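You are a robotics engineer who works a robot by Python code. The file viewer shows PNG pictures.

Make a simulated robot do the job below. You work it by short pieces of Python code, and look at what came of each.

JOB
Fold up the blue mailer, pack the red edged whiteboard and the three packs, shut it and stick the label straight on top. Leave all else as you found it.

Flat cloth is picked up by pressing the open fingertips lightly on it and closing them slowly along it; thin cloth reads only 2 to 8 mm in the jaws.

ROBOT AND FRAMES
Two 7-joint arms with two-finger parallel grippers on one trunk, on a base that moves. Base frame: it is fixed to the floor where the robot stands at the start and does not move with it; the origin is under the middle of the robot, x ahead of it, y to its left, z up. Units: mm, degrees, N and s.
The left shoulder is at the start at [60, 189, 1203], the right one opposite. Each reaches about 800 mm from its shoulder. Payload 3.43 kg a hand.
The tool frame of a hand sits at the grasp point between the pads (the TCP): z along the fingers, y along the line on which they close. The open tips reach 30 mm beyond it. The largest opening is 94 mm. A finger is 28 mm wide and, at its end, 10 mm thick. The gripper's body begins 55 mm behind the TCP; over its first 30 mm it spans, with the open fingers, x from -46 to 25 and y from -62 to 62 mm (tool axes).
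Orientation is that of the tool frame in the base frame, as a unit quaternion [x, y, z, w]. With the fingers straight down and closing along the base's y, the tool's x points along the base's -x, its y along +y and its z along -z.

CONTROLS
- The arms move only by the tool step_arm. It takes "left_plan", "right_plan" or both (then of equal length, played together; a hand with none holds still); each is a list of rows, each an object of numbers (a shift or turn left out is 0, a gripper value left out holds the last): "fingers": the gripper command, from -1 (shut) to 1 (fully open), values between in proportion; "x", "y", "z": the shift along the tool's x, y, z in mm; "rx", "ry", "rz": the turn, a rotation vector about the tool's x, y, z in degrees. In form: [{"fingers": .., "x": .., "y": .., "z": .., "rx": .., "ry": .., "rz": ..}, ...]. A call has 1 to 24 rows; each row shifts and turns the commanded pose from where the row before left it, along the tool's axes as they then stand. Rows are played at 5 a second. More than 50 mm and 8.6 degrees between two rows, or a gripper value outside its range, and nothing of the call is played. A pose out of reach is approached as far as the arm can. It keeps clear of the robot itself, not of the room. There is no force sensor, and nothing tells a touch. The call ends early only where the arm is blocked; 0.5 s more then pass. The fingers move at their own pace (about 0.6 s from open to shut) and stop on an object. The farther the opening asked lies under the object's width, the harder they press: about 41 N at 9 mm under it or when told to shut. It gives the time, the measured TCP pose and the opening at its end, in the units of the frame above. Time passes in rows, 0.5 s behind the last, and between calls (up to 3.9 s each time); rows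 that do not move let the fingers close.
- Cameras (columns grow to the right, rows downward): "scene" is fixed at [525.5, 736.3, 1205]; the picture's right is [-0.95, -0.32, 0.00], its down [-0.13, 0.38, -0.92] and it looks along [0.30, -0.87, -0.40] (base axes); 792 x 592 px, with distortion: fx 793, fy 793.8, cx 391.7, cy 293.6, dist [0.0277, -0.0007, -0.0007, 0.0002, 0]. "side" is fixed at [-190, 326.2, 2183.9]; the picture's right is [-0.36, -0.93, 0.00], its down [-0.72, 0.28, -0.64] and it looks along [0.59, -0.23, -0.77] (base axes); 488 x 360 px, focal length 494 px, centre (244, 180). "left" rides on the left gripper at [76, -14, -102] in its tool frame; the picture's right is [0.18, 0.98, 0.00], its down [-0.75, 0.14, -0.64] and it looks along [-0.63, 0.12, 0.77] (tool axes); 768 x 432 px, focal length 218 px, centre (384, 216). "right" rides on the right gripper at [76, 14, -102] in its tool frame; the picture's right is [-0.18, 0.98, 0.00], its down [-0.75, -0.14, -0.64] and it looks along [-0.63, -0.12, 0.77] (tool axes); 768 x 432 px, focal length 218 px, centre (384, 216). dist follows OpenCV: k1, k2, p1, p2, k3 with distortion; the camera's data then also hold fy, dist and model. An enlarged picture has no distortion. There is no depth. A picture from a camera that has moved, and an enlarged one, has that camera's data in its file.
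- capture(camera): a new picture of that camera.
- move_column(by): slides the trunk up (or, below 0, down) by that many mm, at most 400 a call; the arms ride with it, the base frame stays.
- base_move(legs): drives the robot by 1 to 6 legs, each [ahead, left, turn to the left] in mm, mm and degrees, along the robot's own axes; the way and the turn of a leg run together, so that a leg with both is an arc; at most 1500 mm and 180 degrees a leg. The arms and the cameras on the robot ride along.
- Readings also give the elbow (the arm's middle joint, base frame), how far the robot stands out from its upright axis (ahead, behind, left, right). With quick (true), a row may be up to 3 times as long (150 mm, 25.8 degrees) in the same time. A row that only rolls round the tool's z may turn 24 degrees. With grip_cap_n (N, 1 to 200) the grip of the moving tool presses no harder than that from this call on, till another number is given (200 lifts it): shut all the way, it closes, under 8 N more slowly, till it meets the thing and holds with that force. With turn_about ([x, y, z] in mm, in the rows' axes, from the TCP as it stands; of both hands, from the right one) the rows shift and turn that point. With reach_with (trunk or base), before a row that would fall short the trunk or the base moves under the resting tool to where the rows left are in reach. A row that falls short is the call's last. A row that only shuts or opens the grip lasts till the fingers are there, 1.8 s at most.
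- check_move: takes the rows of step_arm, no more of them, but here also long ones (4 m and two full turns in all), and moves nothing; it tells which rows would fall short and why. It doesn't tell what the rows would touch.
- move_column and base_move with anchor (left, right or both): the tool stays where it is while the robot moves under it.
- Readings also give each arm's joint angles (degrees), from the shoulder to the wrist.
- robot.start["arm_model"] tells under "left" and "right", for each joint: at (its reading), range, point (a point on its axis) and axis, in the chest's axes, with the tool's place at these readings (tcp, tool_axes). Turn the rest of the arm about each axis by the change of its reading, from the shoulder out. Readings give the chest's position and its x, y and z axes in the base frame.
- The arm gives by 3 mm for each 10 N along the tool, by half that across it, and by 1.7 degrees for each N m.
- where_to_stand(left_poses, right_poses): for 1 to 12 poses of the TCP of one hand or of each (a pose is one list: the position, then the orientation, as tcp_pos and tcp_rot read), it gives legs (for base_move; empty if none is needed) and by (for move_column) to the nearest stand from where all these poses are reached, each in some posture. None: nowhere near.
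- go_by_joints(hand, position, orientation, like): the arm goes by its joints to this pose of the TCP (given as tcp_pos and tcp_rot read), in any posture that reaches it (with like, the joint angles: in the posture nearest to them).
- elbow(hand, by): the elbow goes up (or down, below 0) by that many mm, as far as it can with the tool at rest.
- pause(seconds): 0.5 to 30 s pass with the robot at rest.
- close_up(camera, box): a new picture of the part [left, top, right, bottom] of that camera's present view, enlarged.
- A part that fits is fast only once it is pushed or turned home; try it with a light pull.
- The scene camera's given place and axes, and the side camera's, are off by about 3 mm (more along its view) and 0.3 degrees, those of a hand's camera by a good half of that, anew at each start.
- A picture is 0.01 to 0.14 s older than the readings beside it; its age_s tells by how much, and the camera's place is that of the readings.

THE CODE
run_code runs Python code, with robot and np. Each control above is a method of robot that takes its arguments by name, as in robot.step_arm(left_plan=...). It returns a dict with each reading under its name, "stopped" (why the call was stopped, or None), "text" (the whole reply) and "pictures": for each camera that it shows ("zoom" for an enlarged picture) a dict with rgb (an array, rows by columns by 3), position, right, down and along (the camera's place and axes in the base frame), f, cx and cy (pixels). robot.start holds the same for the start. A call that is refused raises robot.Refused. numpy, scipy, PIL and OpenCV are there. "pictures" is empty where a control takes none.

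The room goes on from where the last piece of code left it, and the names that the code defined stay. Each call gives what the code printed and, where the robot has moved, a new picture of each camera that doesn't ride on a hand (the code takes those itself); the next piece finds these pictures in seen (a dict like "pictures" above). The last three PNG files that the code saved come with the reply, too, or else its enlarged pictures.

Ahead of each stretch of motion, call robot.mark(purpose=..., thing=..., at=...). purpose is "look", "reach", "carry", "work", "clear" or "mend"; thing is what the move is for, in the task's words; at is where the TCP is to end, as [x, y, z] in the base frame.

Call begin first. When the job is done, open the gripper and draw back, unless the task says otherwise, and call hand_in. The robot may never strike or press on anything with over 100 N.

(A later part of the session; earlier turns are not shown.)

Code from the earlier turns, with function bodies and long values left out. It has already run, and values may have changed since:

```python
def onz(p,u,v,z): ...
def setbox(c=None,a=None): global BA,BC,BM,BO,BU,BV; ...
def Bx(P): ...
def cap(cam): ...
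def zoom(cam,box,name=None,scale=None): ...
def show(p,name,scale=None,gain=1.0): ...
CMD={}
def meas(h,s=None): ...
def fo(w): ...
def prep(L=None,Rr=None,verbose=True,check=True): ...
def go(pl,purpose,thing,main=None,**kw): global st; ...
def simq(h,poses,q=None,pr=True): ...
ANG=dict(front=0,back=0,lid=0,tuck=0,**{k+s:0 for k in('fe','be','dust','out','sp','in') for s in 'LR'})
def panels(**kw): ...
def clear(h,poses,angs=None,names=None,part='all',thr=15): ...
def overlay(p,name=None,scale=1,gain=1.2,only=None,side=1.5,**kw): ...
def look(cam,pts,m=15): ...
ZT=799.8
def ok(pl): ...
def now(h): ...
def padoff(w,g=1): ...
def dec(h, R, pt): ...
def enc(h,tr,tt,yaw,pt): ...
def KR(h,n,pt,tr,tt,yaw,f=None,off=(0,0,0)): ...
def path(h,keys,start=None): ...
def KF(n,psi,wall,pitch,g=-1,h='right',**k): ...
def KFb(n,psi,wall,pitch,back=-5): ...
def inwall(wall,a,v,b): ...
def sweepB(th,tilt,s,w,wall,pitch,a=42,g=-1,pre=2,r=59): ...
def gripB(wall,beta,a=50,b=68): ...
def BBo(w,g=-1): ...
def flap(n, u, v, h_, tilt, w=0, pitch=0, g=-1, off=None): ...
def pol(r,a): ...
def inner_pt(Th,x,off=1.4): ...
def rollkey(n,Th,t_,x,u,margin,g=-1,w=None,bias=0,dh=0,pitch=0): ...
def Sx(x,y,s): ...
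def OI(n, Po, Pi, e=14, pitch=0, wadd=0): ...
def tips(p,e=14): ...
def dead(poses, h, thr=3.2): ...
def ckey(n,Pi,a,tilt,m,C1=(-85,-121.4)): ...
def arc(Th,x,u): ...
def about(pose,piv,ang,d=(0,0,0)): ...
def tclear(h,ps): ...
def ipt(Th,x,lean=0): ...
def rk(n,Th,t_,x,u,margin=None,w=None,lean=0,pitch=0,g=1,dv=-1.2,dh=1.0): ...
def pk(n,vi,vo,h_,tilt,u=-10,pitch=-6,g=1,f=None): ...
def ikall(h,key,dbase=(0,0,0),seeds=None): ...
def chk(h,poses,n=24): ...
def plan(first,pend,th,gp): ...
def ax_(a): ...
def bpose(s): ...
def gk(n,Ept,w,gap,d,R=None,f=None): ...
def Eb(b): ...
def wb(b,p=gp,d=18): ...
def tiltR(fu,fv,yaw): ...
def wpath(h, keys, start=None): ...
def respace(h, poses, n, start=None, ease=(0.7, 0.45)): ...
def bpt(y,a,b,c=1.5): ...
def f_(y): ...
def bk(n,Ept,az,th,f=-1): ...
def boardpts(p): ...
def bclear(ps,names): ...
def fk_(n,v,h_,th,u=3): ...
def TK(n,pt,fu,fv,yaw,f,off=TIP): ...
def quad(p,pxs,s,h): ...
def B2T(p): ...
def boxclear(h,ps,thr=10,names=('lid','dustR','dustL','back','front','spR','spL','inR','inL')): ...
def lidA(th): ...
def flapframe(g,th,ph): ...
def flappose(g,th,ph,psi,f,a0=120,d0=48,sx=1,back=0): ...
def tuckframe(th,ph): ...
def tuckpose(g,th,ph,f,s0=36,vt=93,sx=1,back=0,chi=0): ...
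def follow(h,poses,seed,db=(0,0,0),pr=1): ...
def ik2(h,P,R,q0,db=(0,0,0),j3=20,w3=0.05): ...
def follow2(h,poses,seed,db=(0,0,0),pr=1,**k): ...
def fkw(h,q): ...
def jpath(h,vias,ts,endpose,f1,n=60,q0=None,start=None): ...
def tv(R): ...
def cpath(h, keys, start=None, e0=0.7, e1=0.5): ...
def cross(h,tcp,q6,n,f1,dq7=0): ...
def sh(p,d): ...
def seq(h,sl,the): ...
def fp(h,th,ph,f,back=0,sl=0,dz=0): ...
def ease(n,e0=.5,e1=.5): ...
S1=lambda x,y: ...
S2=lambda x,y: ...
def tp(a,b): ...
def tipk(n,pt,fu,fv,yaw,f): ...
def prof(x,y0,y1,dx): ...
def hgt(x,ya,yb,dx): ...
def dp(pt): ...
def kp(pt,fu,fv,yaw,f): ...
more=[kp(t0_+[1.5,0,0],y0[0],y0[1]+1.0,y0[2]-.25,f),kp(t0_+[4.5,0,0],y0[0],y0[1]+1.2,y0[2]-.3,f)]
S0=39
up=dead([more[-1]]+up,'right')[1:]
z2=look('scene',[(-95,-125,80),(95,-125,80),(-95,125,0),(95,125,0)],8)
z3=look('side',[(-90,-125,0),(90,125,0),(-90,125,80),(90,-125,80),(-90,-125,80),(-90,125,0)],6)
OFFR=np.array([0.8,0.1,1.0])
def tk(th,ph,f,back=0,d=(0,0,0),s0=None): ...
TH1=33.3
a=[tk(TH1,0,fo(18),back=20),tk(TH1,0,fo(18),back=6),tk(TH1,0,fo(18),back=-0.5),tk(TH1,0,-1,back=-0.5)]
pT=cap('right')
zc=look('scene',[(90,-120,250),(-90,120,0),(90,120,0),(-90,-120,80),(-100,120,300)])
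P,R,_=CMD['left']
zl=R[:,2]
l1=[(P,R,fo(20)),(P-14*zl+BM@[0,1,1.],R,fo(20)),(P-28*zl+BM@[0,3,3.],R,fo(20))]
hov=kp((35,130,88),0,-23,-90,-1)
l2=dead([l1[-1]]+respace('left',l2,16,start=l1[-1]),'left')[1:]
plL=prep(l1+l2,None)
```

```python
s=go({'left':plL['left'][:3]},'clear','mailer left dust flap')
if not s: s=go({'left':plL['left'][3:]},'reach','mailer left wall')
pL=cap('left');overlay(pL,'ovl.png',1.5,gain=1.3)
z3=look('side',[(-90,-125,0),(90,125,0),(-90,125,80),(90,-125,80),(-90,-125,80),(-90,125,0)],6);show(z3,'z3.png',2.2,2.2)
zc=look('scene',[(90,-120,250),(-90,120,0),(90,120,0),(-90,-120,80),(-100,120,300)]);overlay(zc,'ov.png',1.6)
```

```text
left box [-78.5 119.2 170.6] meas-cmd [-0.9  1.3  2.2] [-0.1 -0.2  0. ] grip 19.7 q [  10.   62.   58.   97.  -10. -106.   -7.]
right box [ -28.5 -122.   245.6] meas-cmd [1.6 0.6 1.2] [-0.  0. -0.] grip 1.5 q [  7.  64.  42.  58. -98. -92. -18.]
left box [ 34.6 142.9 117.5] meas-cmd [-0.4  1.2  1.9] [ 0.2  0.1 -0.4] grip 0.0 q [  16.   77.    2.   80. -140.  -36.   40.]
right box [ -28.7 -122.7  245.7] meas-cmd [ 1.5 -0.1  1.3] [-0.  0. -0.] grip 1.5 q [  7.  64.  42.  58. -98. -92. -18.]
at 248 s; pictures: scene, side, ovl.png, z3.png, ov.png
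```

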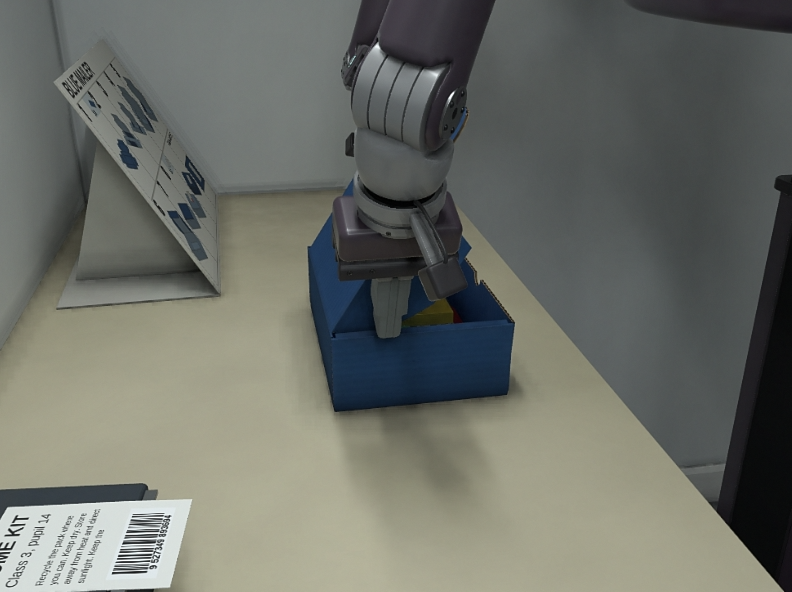

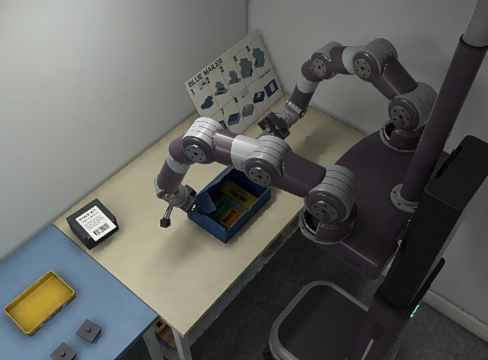

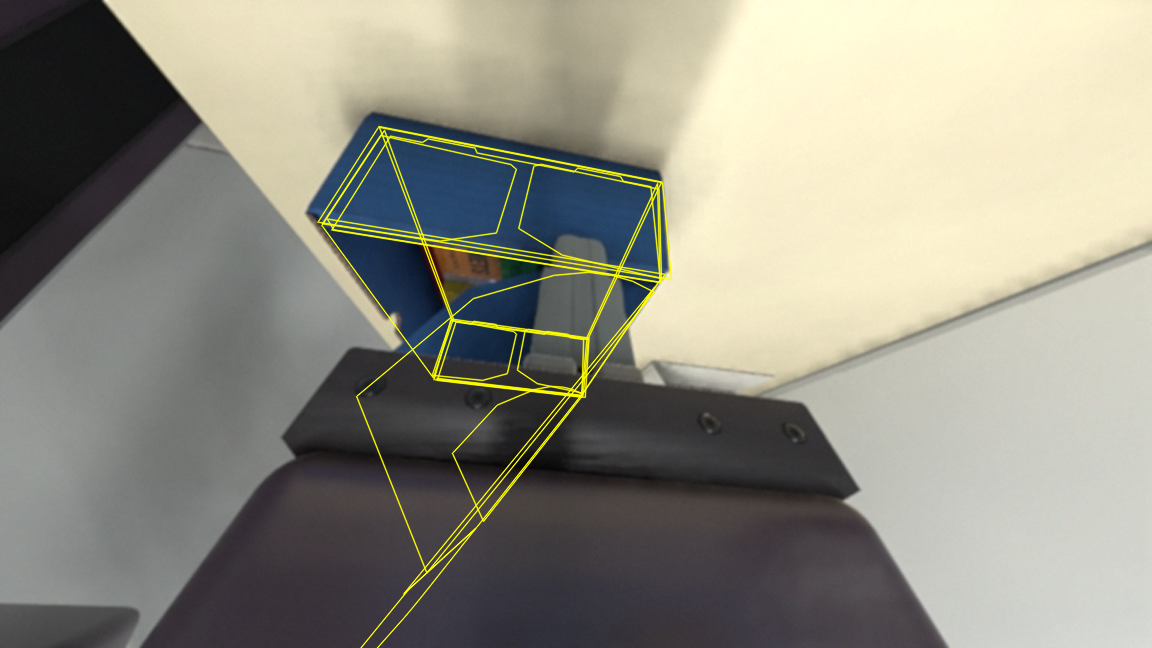

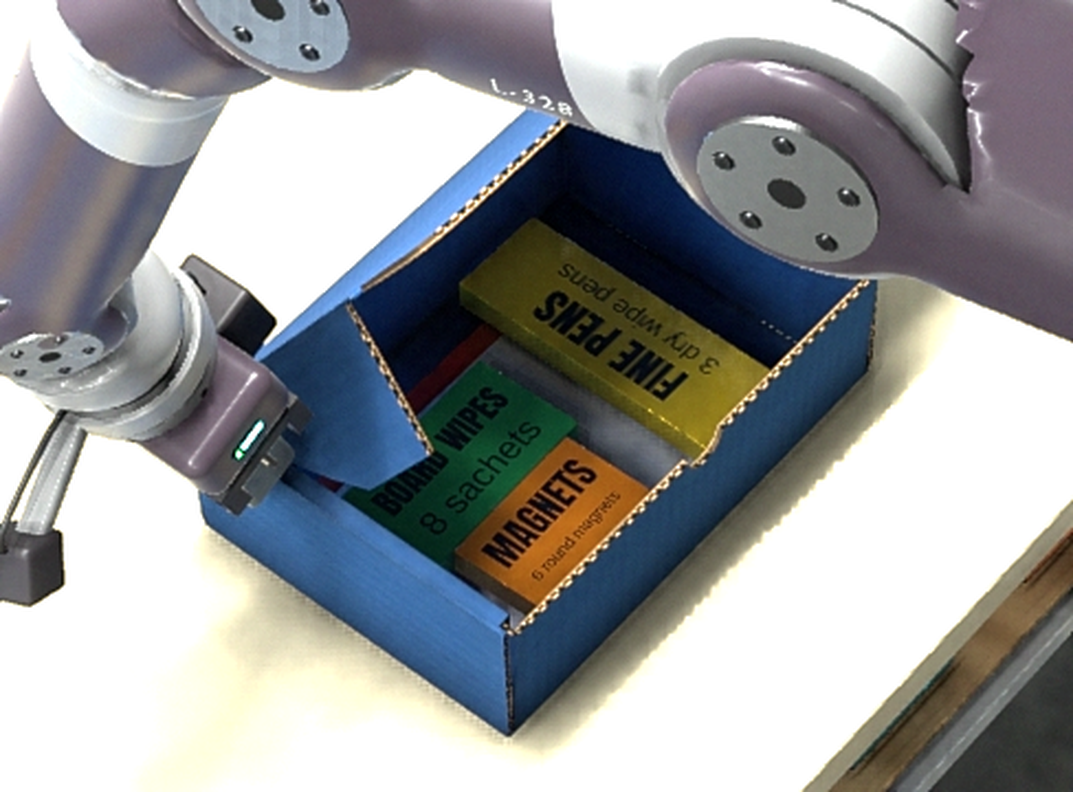

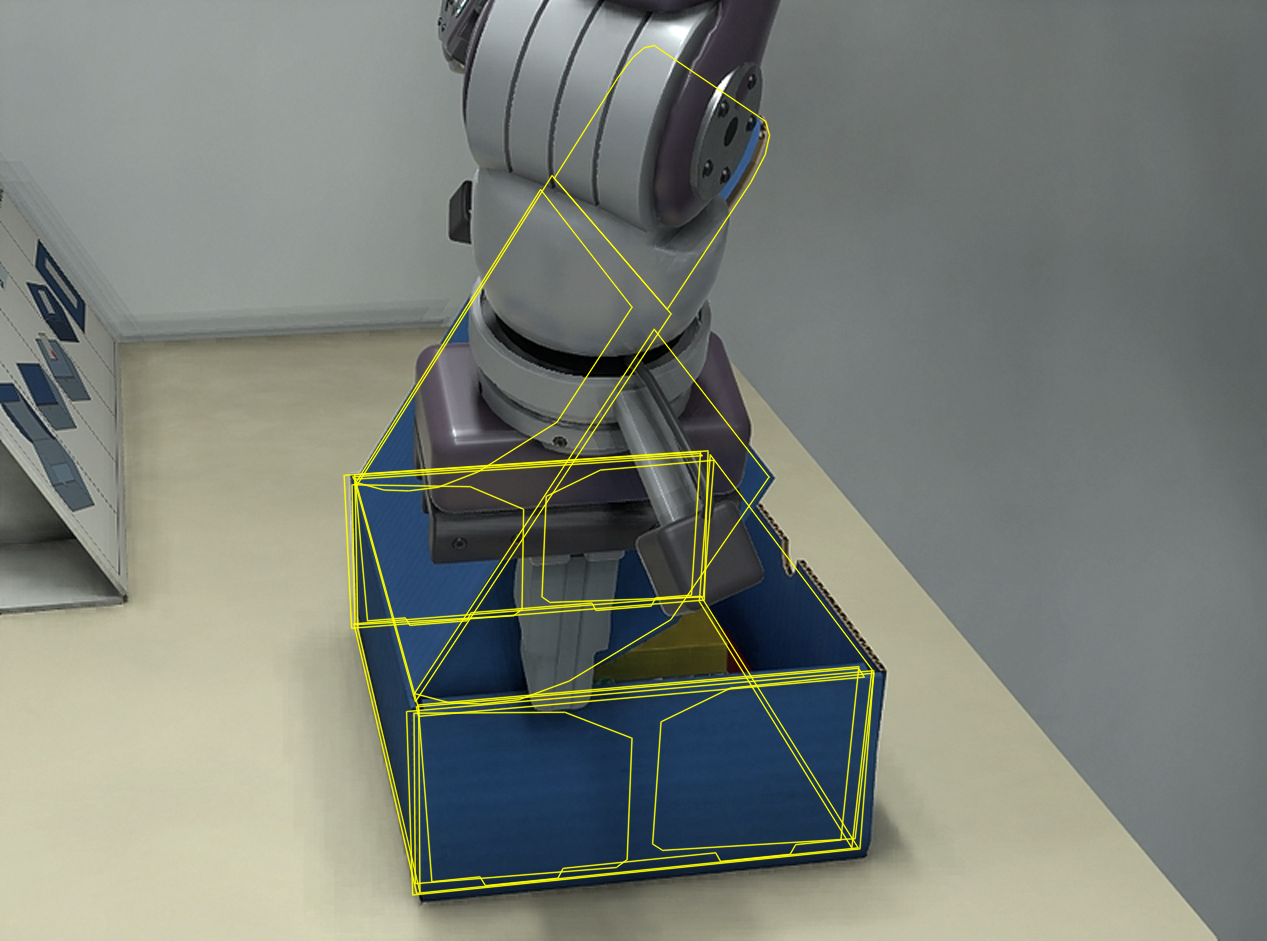

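```python
zl=zoom('left',[190,60,470,220]);show(zl,'zl.png',1.6,1.3)
print(zl['rgb'].shape)
print([Bx(onz(pL,*Sx(*q,1.5),ZT+h)).round(1) for q,h in (((307,212),77.5),((671,272),77.5),((372,113),0.5),((662,172),0.5))])
print([Bx(onz(zc,*Sx(*q,1.6),ZT+h)).round(1) for q,h in (((418,713),78),((879,678),78),((421,903),0.5),((867,855),0.5))])
print([Bx(onz(z3,*Sx(*q,2.2),ZT+h)).round(1) for q,h in (((505,622),78),((510,736),0.5),((204,521),0.5))])
print(tips((*now('left'),-1),14),tips((*now('left'),-1),-14))
```

```text
(432, 768, 3)
[array([-86.7, 126.3,  77.5]), array([ 82.5, 126.4,  77.5]), array([-86.2, 125.3,   0.5]), array([ 82.5, 124.7,   0.5])]
[array([ 81.2, 124.1,  78. ]), array([-84.7, 128.3,  78. ]), array([ 82.3, 123.2,   0.5]), array([-87. , 122. ,   0.5])]
[array([-82.4, 119.9,  78. ]), array([-84.6, 122.8,   0.5]), array([ 84.9, 121.9,   0.5])]
(array([ 33.9, 118.7,  94.1]), array([ 33.9, 118.7,  94.1]), 0) (array([ 34. , 144.5,  83.3]), array([ 34. , 144.5,  83.3]), 0)
at 248 s; pictures: zl.png
```

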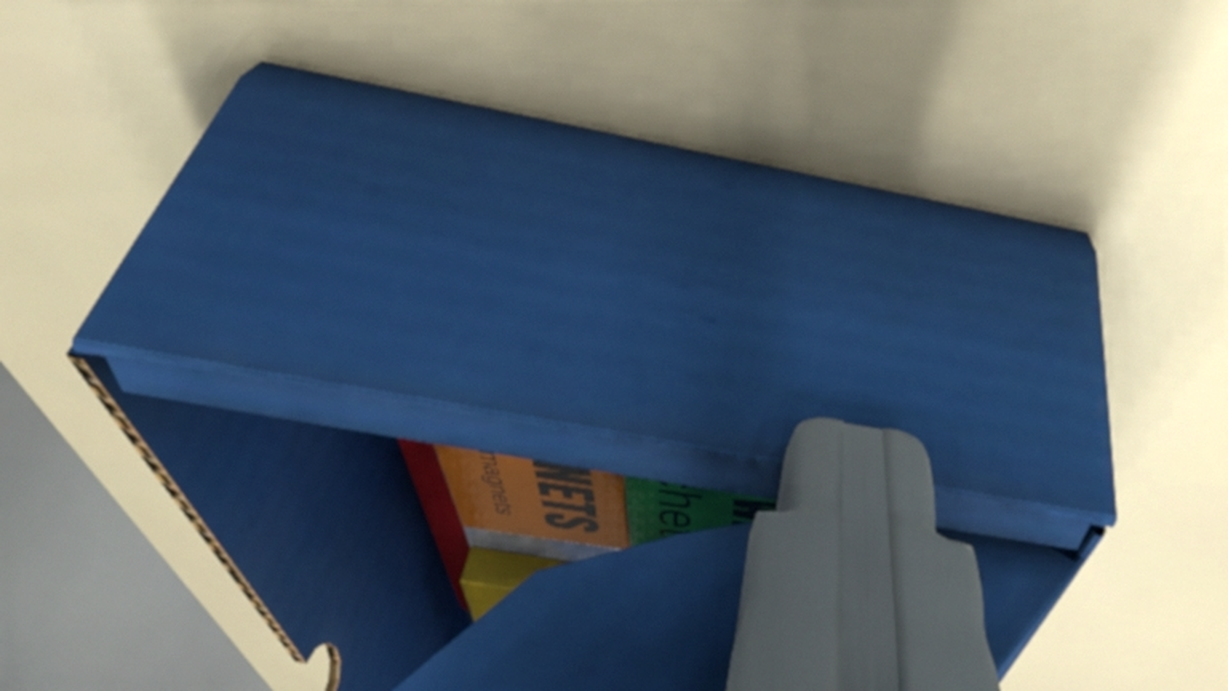

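```python
dn=[sh(CMD['left'],(0,0,-d)) for d in (7,12.5,15.8)]
s=go(prep(dn,None,verbose=False),'work','mailer left wall (hold down)')
pL=cap('left');show(pL,'l0.png',1.5,1.3)
dz=(meas('left')[0]-CMD['left'][0])[2];print('give',dz)
fold=[tk(TH1+3*max(0,(s_-.6)/.4)**2,98*s_,-1,back=-0.5) for s_ in ease(14)]
pl=prep(None,fold)
clear('right',fold[-3:],[dict(lid=lidA(TH1+3*max(0,(s_-.6)/.4)**2),tuck=98*s_) for s_ in ease(14)[-3:]],['dustR','lid'],thr=10)
if not s and 3<dz<8.5 and ok(pl):
    s=go(pl,'work','mailer tuck flap')
    ANG.update(lid=lidA(TH1+3),tuck=98)
pT=cap('right');overlay(pT,'ovr.png',1.5,gain=1.3)
z3=look('side',[(-90,-125,0),(90,125,0),(-90,125,80),(60,-125,230),(-90,-125,80),(-90,125,0)],6);show(z3,'z3.png',2.2,1.6)
```

```text
left box [ 34.1 142.3 102.6] meas-cmd [-0.9  0.6  2.8] [ 0.1  0.2 -0.2] grip 0.0 q [  16.   79.    2.   77. -139.  -35.   39.]
right box [ -28.8 -122.8  245.6] meas-cmd [ 1.3 -0.2  1.2] [ 0.1 -0.3 -0. ] grip 1.5 q [  7.  64.  42.  58. -98. -92. -18.]
give 2.7848543964267947
rows 14 hand gap min 224 at 13
right max step 6.3 mm 8.5 deg lowest body h 125
every row is in reach
0 tip [-46. -93. 189.] {'dustR': 1.9}
1 tip [-44. -93. 183.] {'dustR': 0.7}
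2 tip [-44. -93. 180.] {'dustR': 0.3}
at 249 s; pictures: scene, side, l0.png, ovr.png, z3.png
```

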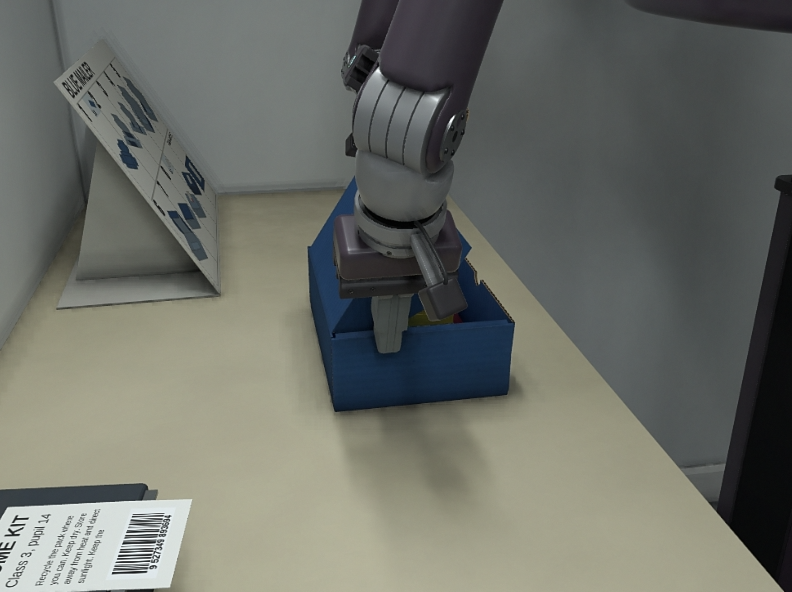

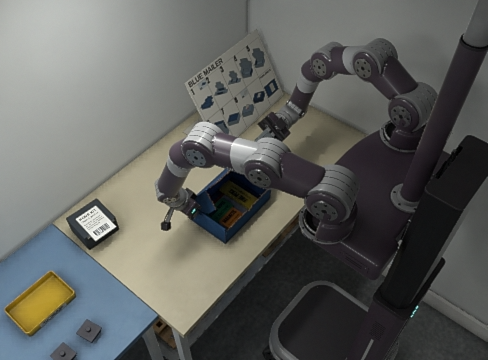

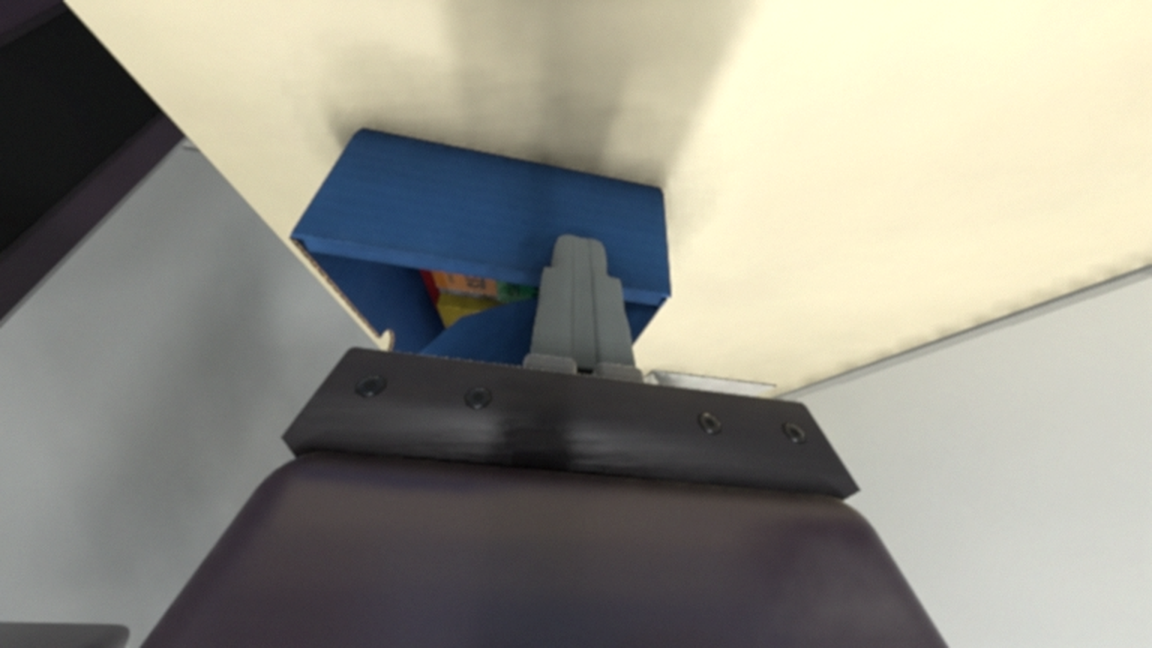

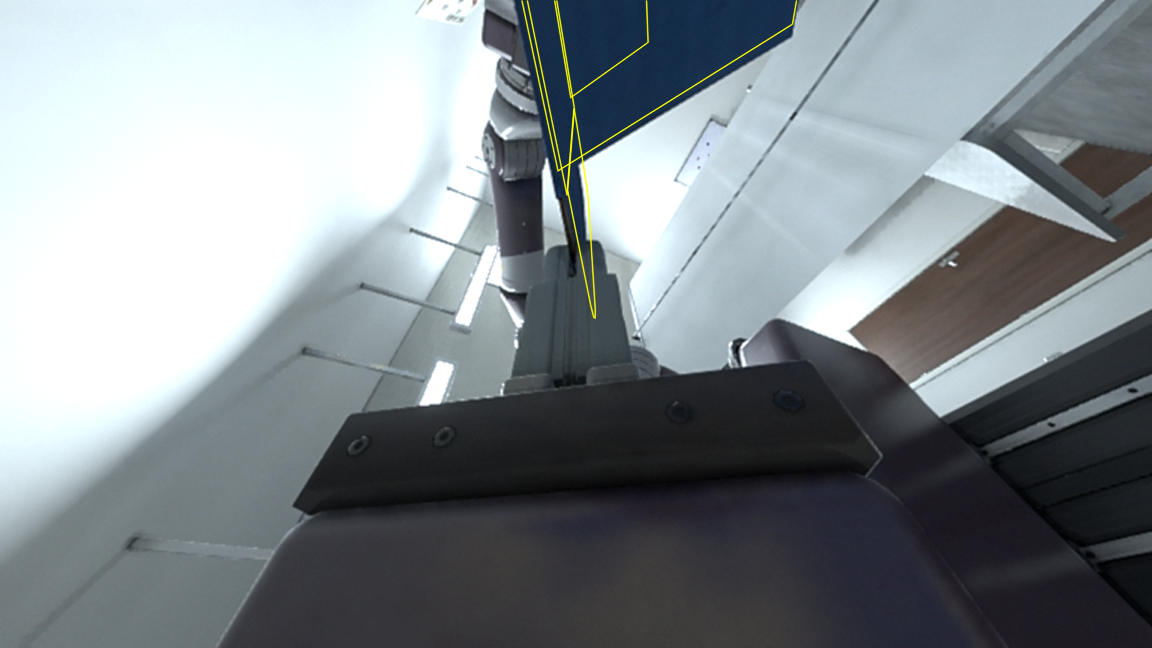

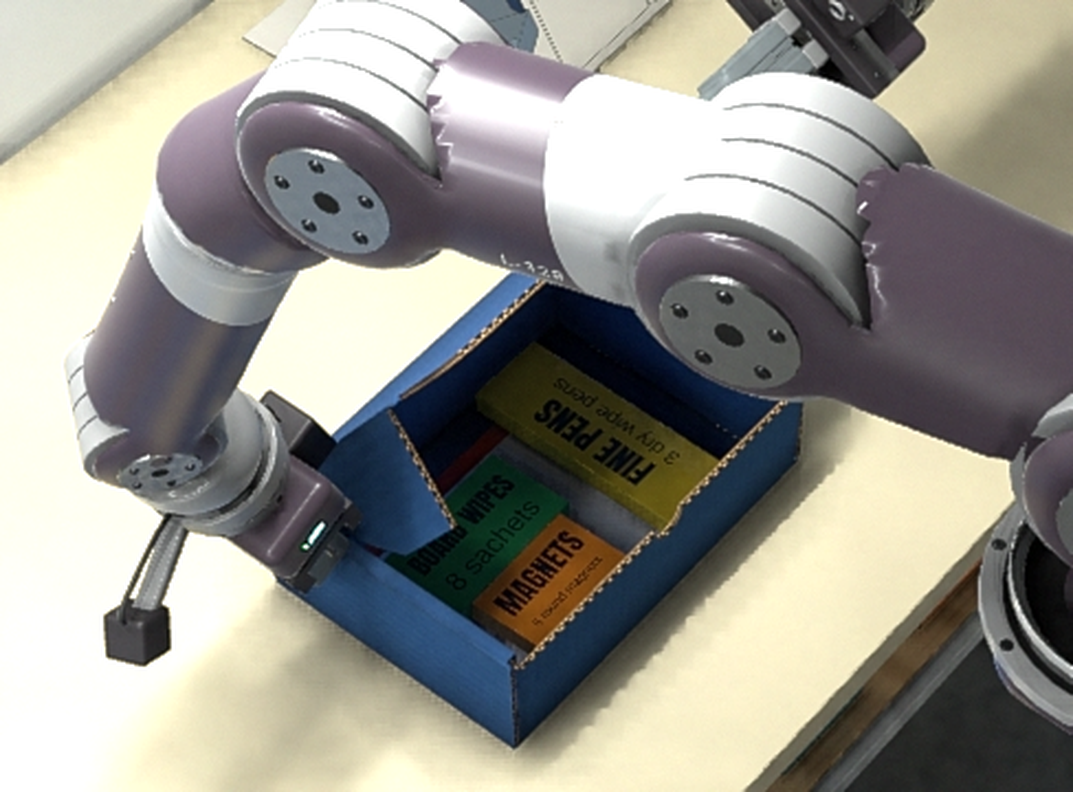

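```python
lp=[sh(CMD['left'],(0,0,-1.9))]
pl=prep(lp,fold)
s=go(pl,'work','mailer tuck flap',main='right')
ANG.update(lid=lidA(TH1+3),tuck=98)
pT=cap('right');overlay(pT,'ovr.png',1.5,gain=1.3)
pL=cap('left');overlay(pL,'ovl.png',1.5,gain=1.3)
z3=look('side',[(-90,-125,0),(90,125,0),(-90,125,80),(60,-125,230),(-90,-125,80),(-90,125,0)],6);overlay(z3,'z3.png',2.2,1.6)
```

```text
rows 14 hand gap min 224 at 13
left max step 1.9 mm 0.0 deg lowest body h 139
right max step 6.3 mm 8.5 deg lowest body h 125
every row is in reach
left box [ 34.2 142.2 102.2] meas-cmd [-0.8  0.5  4.3] [-0.1 -0.  -0.1] grip 0.0 q [  17.   79.    2.   77. -139.  -35.   39.]
right box [ -44.  -121.6  179.9] meas-cmd [-0.3  1.   0.2] [-0.   0.2  0.2] grip 1.5 q [   7.   74.   54.   34.  -98.  -93. -116.]
at 252 s; pictures: scene, side, ovr.png, ovl.png, z3.png
```

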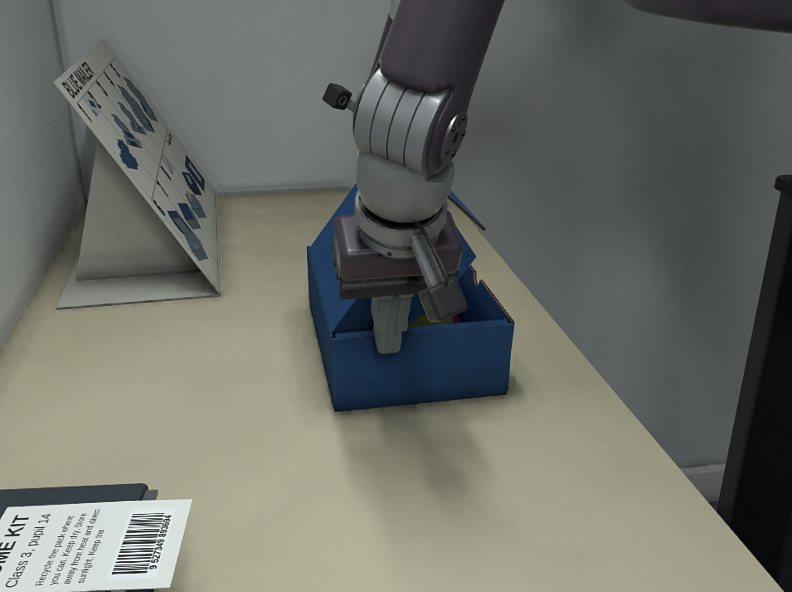

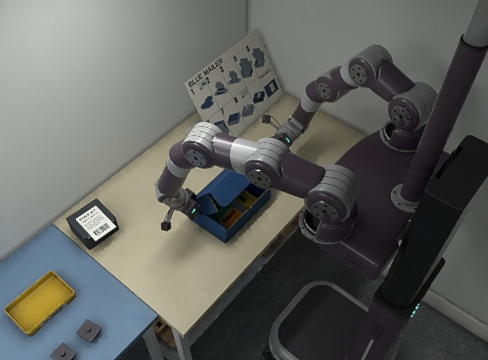

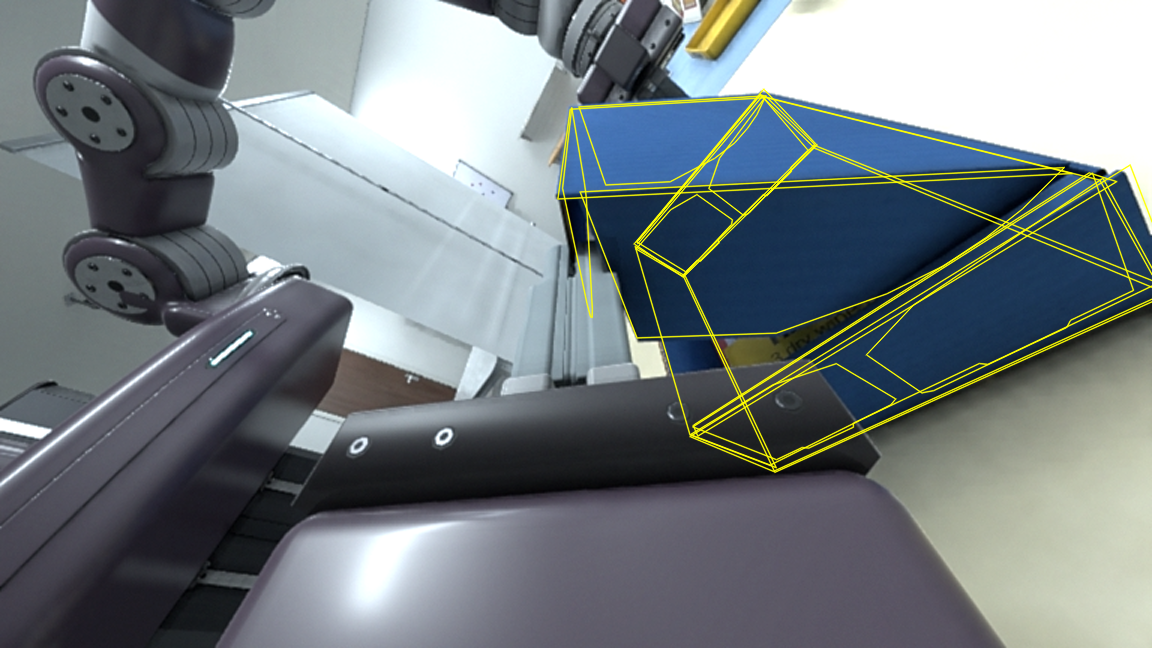

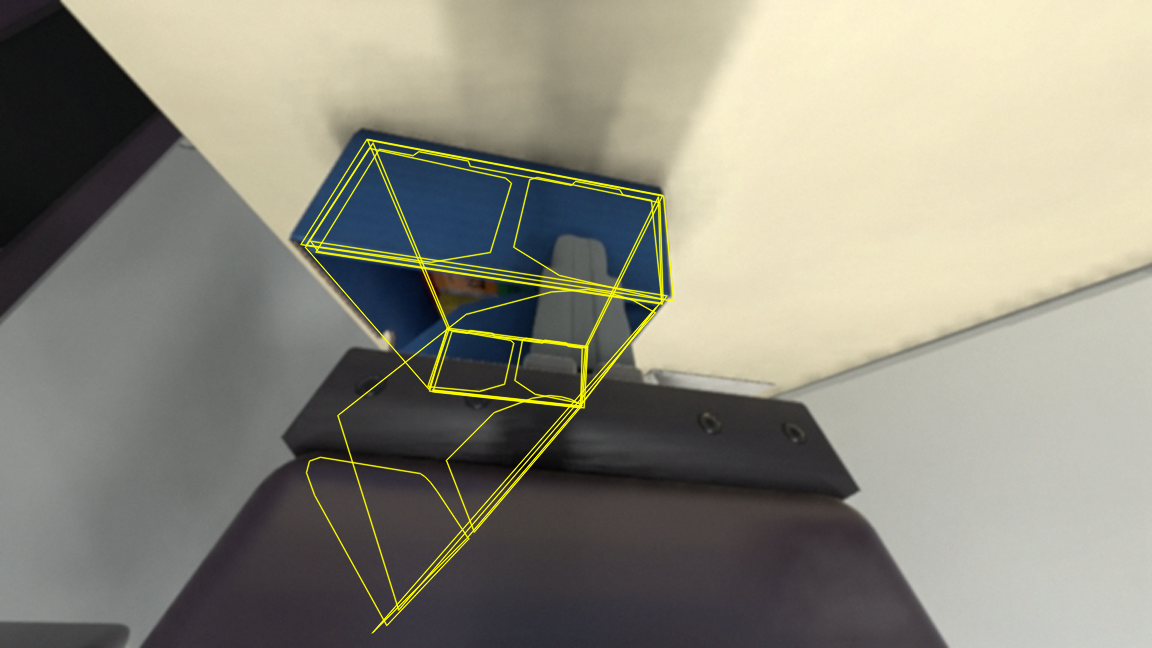

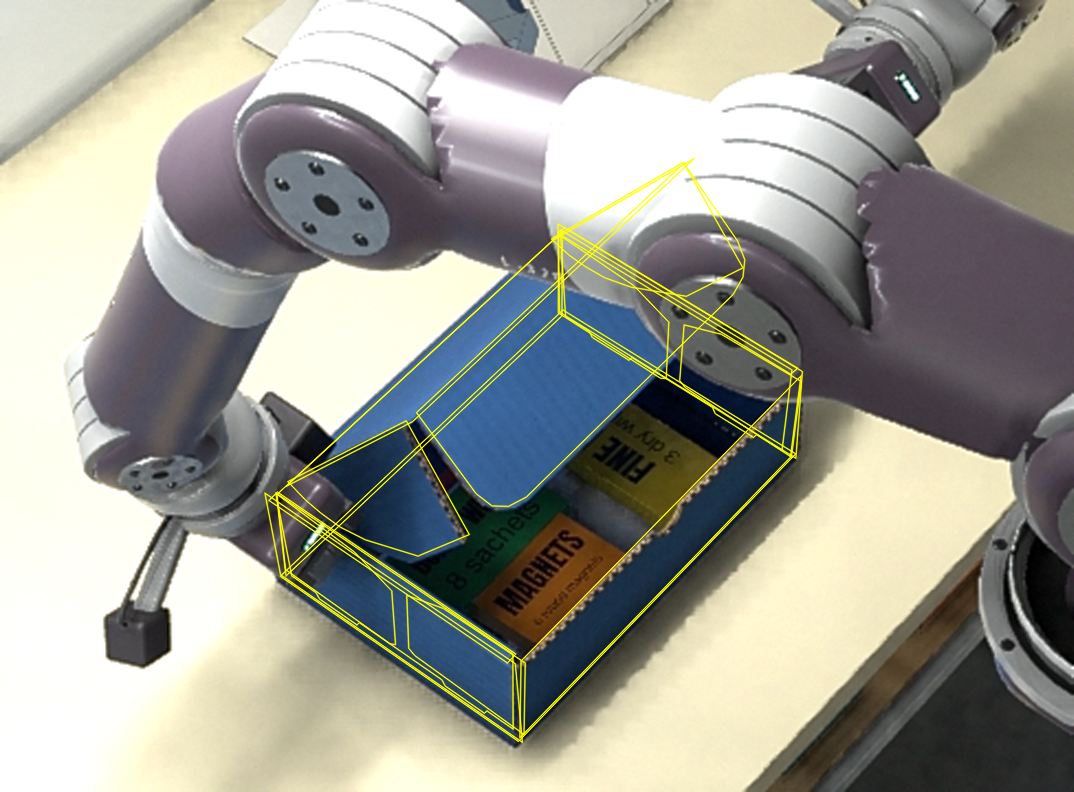

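```python
zr=zoom('right',[340,110,480,240]);show(zr,'zr.png',1.6,1.6)
zc=look('scene',[(0,104,215),(-100,104,150),(-100,120,60),(-30,120,70)],10);overlay(zc,'zc.png',1.6,only=['tuck','front','dustL'],side=0)
def tipclear(th,ph):
    pn=panels(lid=lidA(th),tuck=ph);k,o,R=pn['tuck'];T=o+R@[69,0,-1.4];k,o,R=pn['front'];F=o+R@[74.7,0,1.4];return T[[0,2]].round(1),F[[0,2]].round(1)
for ph in (98,100,102,104): print(ph,[tipclear(th,ph)[0].tolist() for th in (58,62,65,67,69)],tipclear(60,ph)[1])
low=[tk(36.3+(69-36.3)*s_,98+4*min(1,s_*1.6),-1,back=-0.5) for s_ in ease(9)]
print(ok({'right':low}));print(np.array(simq('right',low,pr=False))[::2].round(0))
for p in low[-3:]: print(tips(p,-14),tips(p,14))
```

```text
98 [[-86.2, 100.4], [-87.5, 88.6], [-87.9, 79.7], [-87.9, 73.8], [-87.7, 67.9]] [-85.7  76.2]
100 [[-84.0, 99.4], [-85.2, 87.7], [-85.6, 79.0], [-85.6, 73.1], [-85.4, 67.3]] [-85.7  76.2]
102 [[-81.8, 98.5], [-82.9, 87.0], [-83.3, 78.4], [-83.2, 72.6], [-83.0, 66.8]] [-85.7  76.2]
104 [[-79.5, 97.6], [-80.6, 86.3], [-80.9, 77.8], [-80.9, 72.1], [-80.6, 66.5]] [-85.7  76.2]
True
[[   7.   76.   53.   33.  -99.  -93. -119.]
 [   7.   80.   54.   29.  -99.  -93. -129.]
 [   8.   85.   53.   24.  -99.  -93. -139.]
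 [   8.   91.   51.   20.  -99.  -93. -147.]
 [   8.   97.   47.   16.  -99.  -93. -152.]]
(array([-71. , -92.6, 125.6]), array([-71. , -92.6, 125.6]), 0) (array([-78.3, -92.6,  98.6]), array([-78.3, -92.6,  98.6]), 0)
(array([-74.2, -92.6, 114.6]), array([-74.2, -92.6, 114.6]), 0) (array([-79.6, -92.6,  87.2]), array([-79.6, -92.6,  87.2]), 0)
(array([-75.5, -92.6, 109.1]), array([-75.5, -92.6, 109.1]), 0) (array([-79.9, -92.6,  81.4]), array([-79.9, -92.6,  81.4]), 0)
at 252 s; pictures: scene, side, zr.png, zc.png
```

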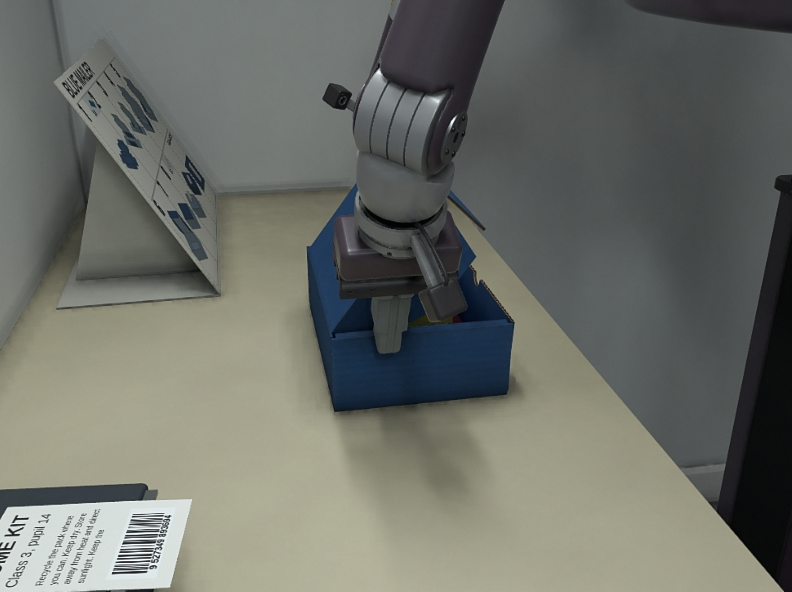

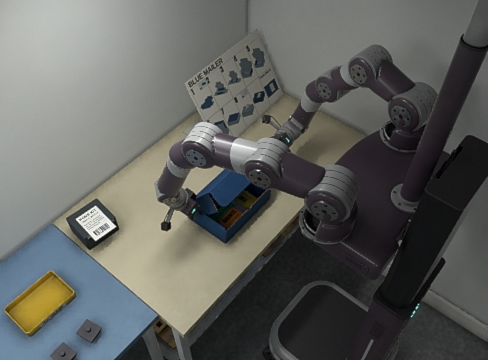

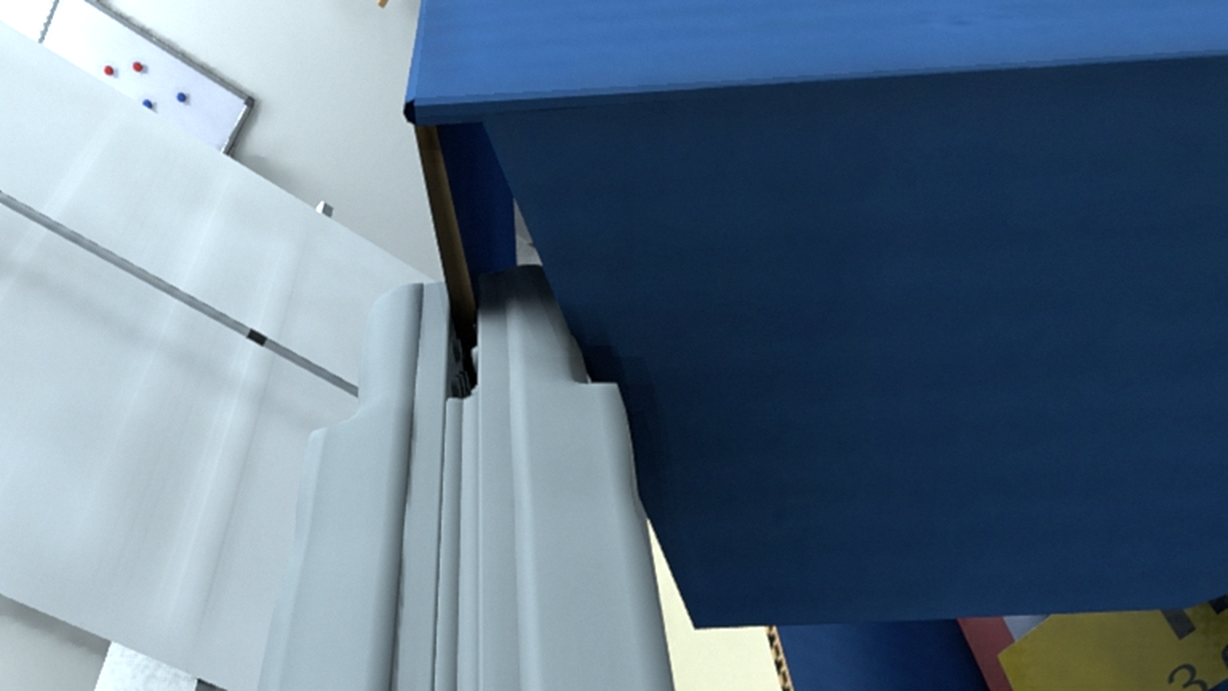

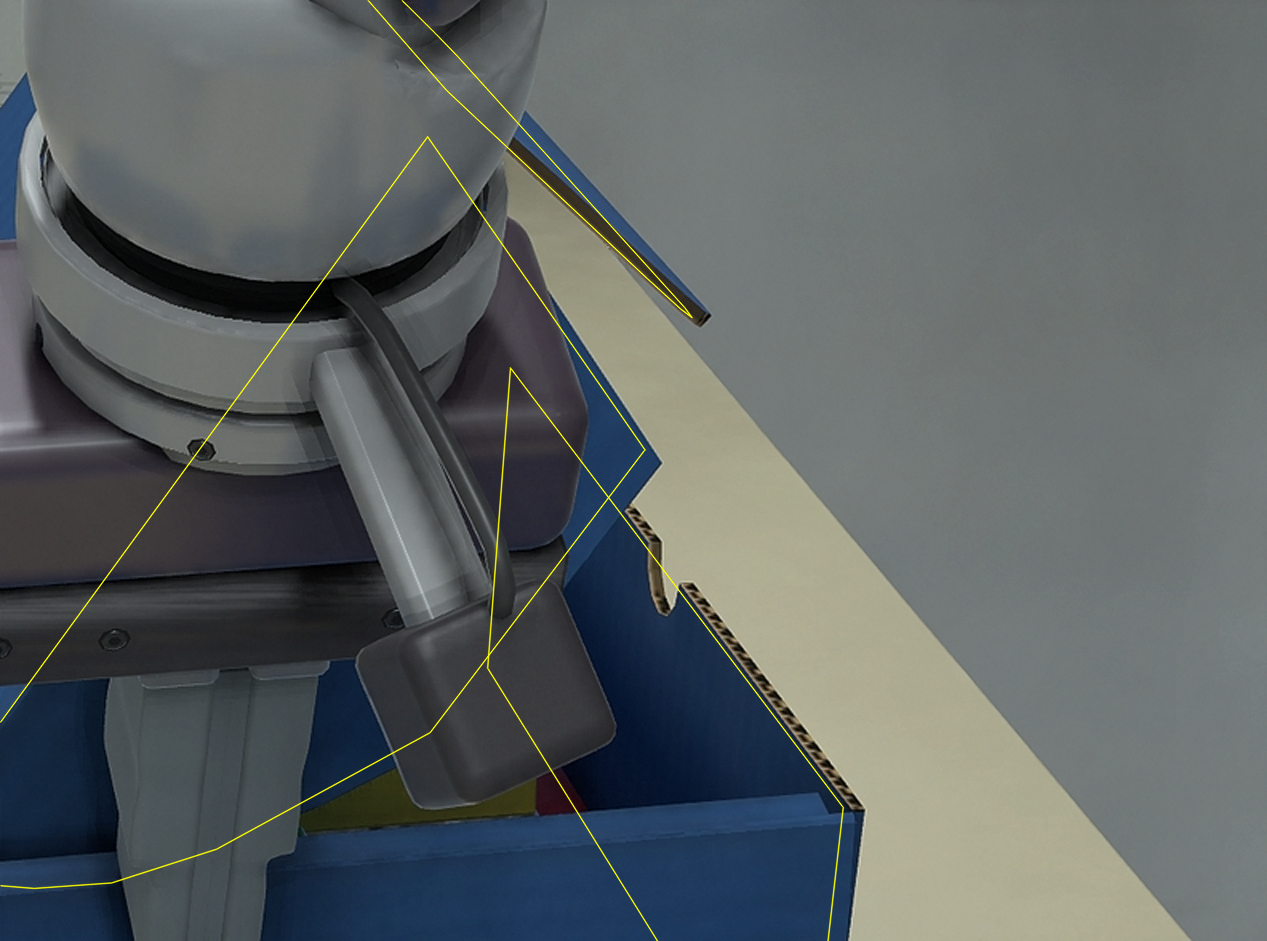

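```python
low=[tk(36.3+(60-36.3)*s_,98+5*s_,-1,back=-0.5) for s_ in ease(7,.5,.5)]
pl=prep(None,low)
s=go(pl,'work','mailer lid and tuck flap')
ANG.update(lid=lidA(60),tuck=103)
zr=zoom('right',[340,110,480,240]);show(zr,'zr.png',1.6,1.6)
zc=look('scene',[(-40,104,165),(-110,104,120),(-110,120,60),(-30,120,70)],8);overlay(zc,'zc.png',1.6,only=['tuck','front','dustL'],side=0)
pT=cap('right');overlay(pT,'ovr.png',1.5,gain=1.3)
```

```text
rows 7 hand gap min 224 at 0
right max step 11.2 mm 4.8 deg lowest body h 70
every row is in reach
left box [ 34.  142.7 102.3] meas-cmd [-1.   1.   4.4] [-0.  -0.1  0. ] grip 0.0 q [  17.   79.    2.   77. -139.  -35.   38.]
right box [ -71.9 -121.   120.3] meas-cmd [0.1 1.6 0.7] [-0.3  0.8  0.1] grip 1.5 q [   8.   89.   54.   18.  -99.  -93. -144.]
at 254 s; pictures: scene, side, zr.png, zc.png, ovr.png
```

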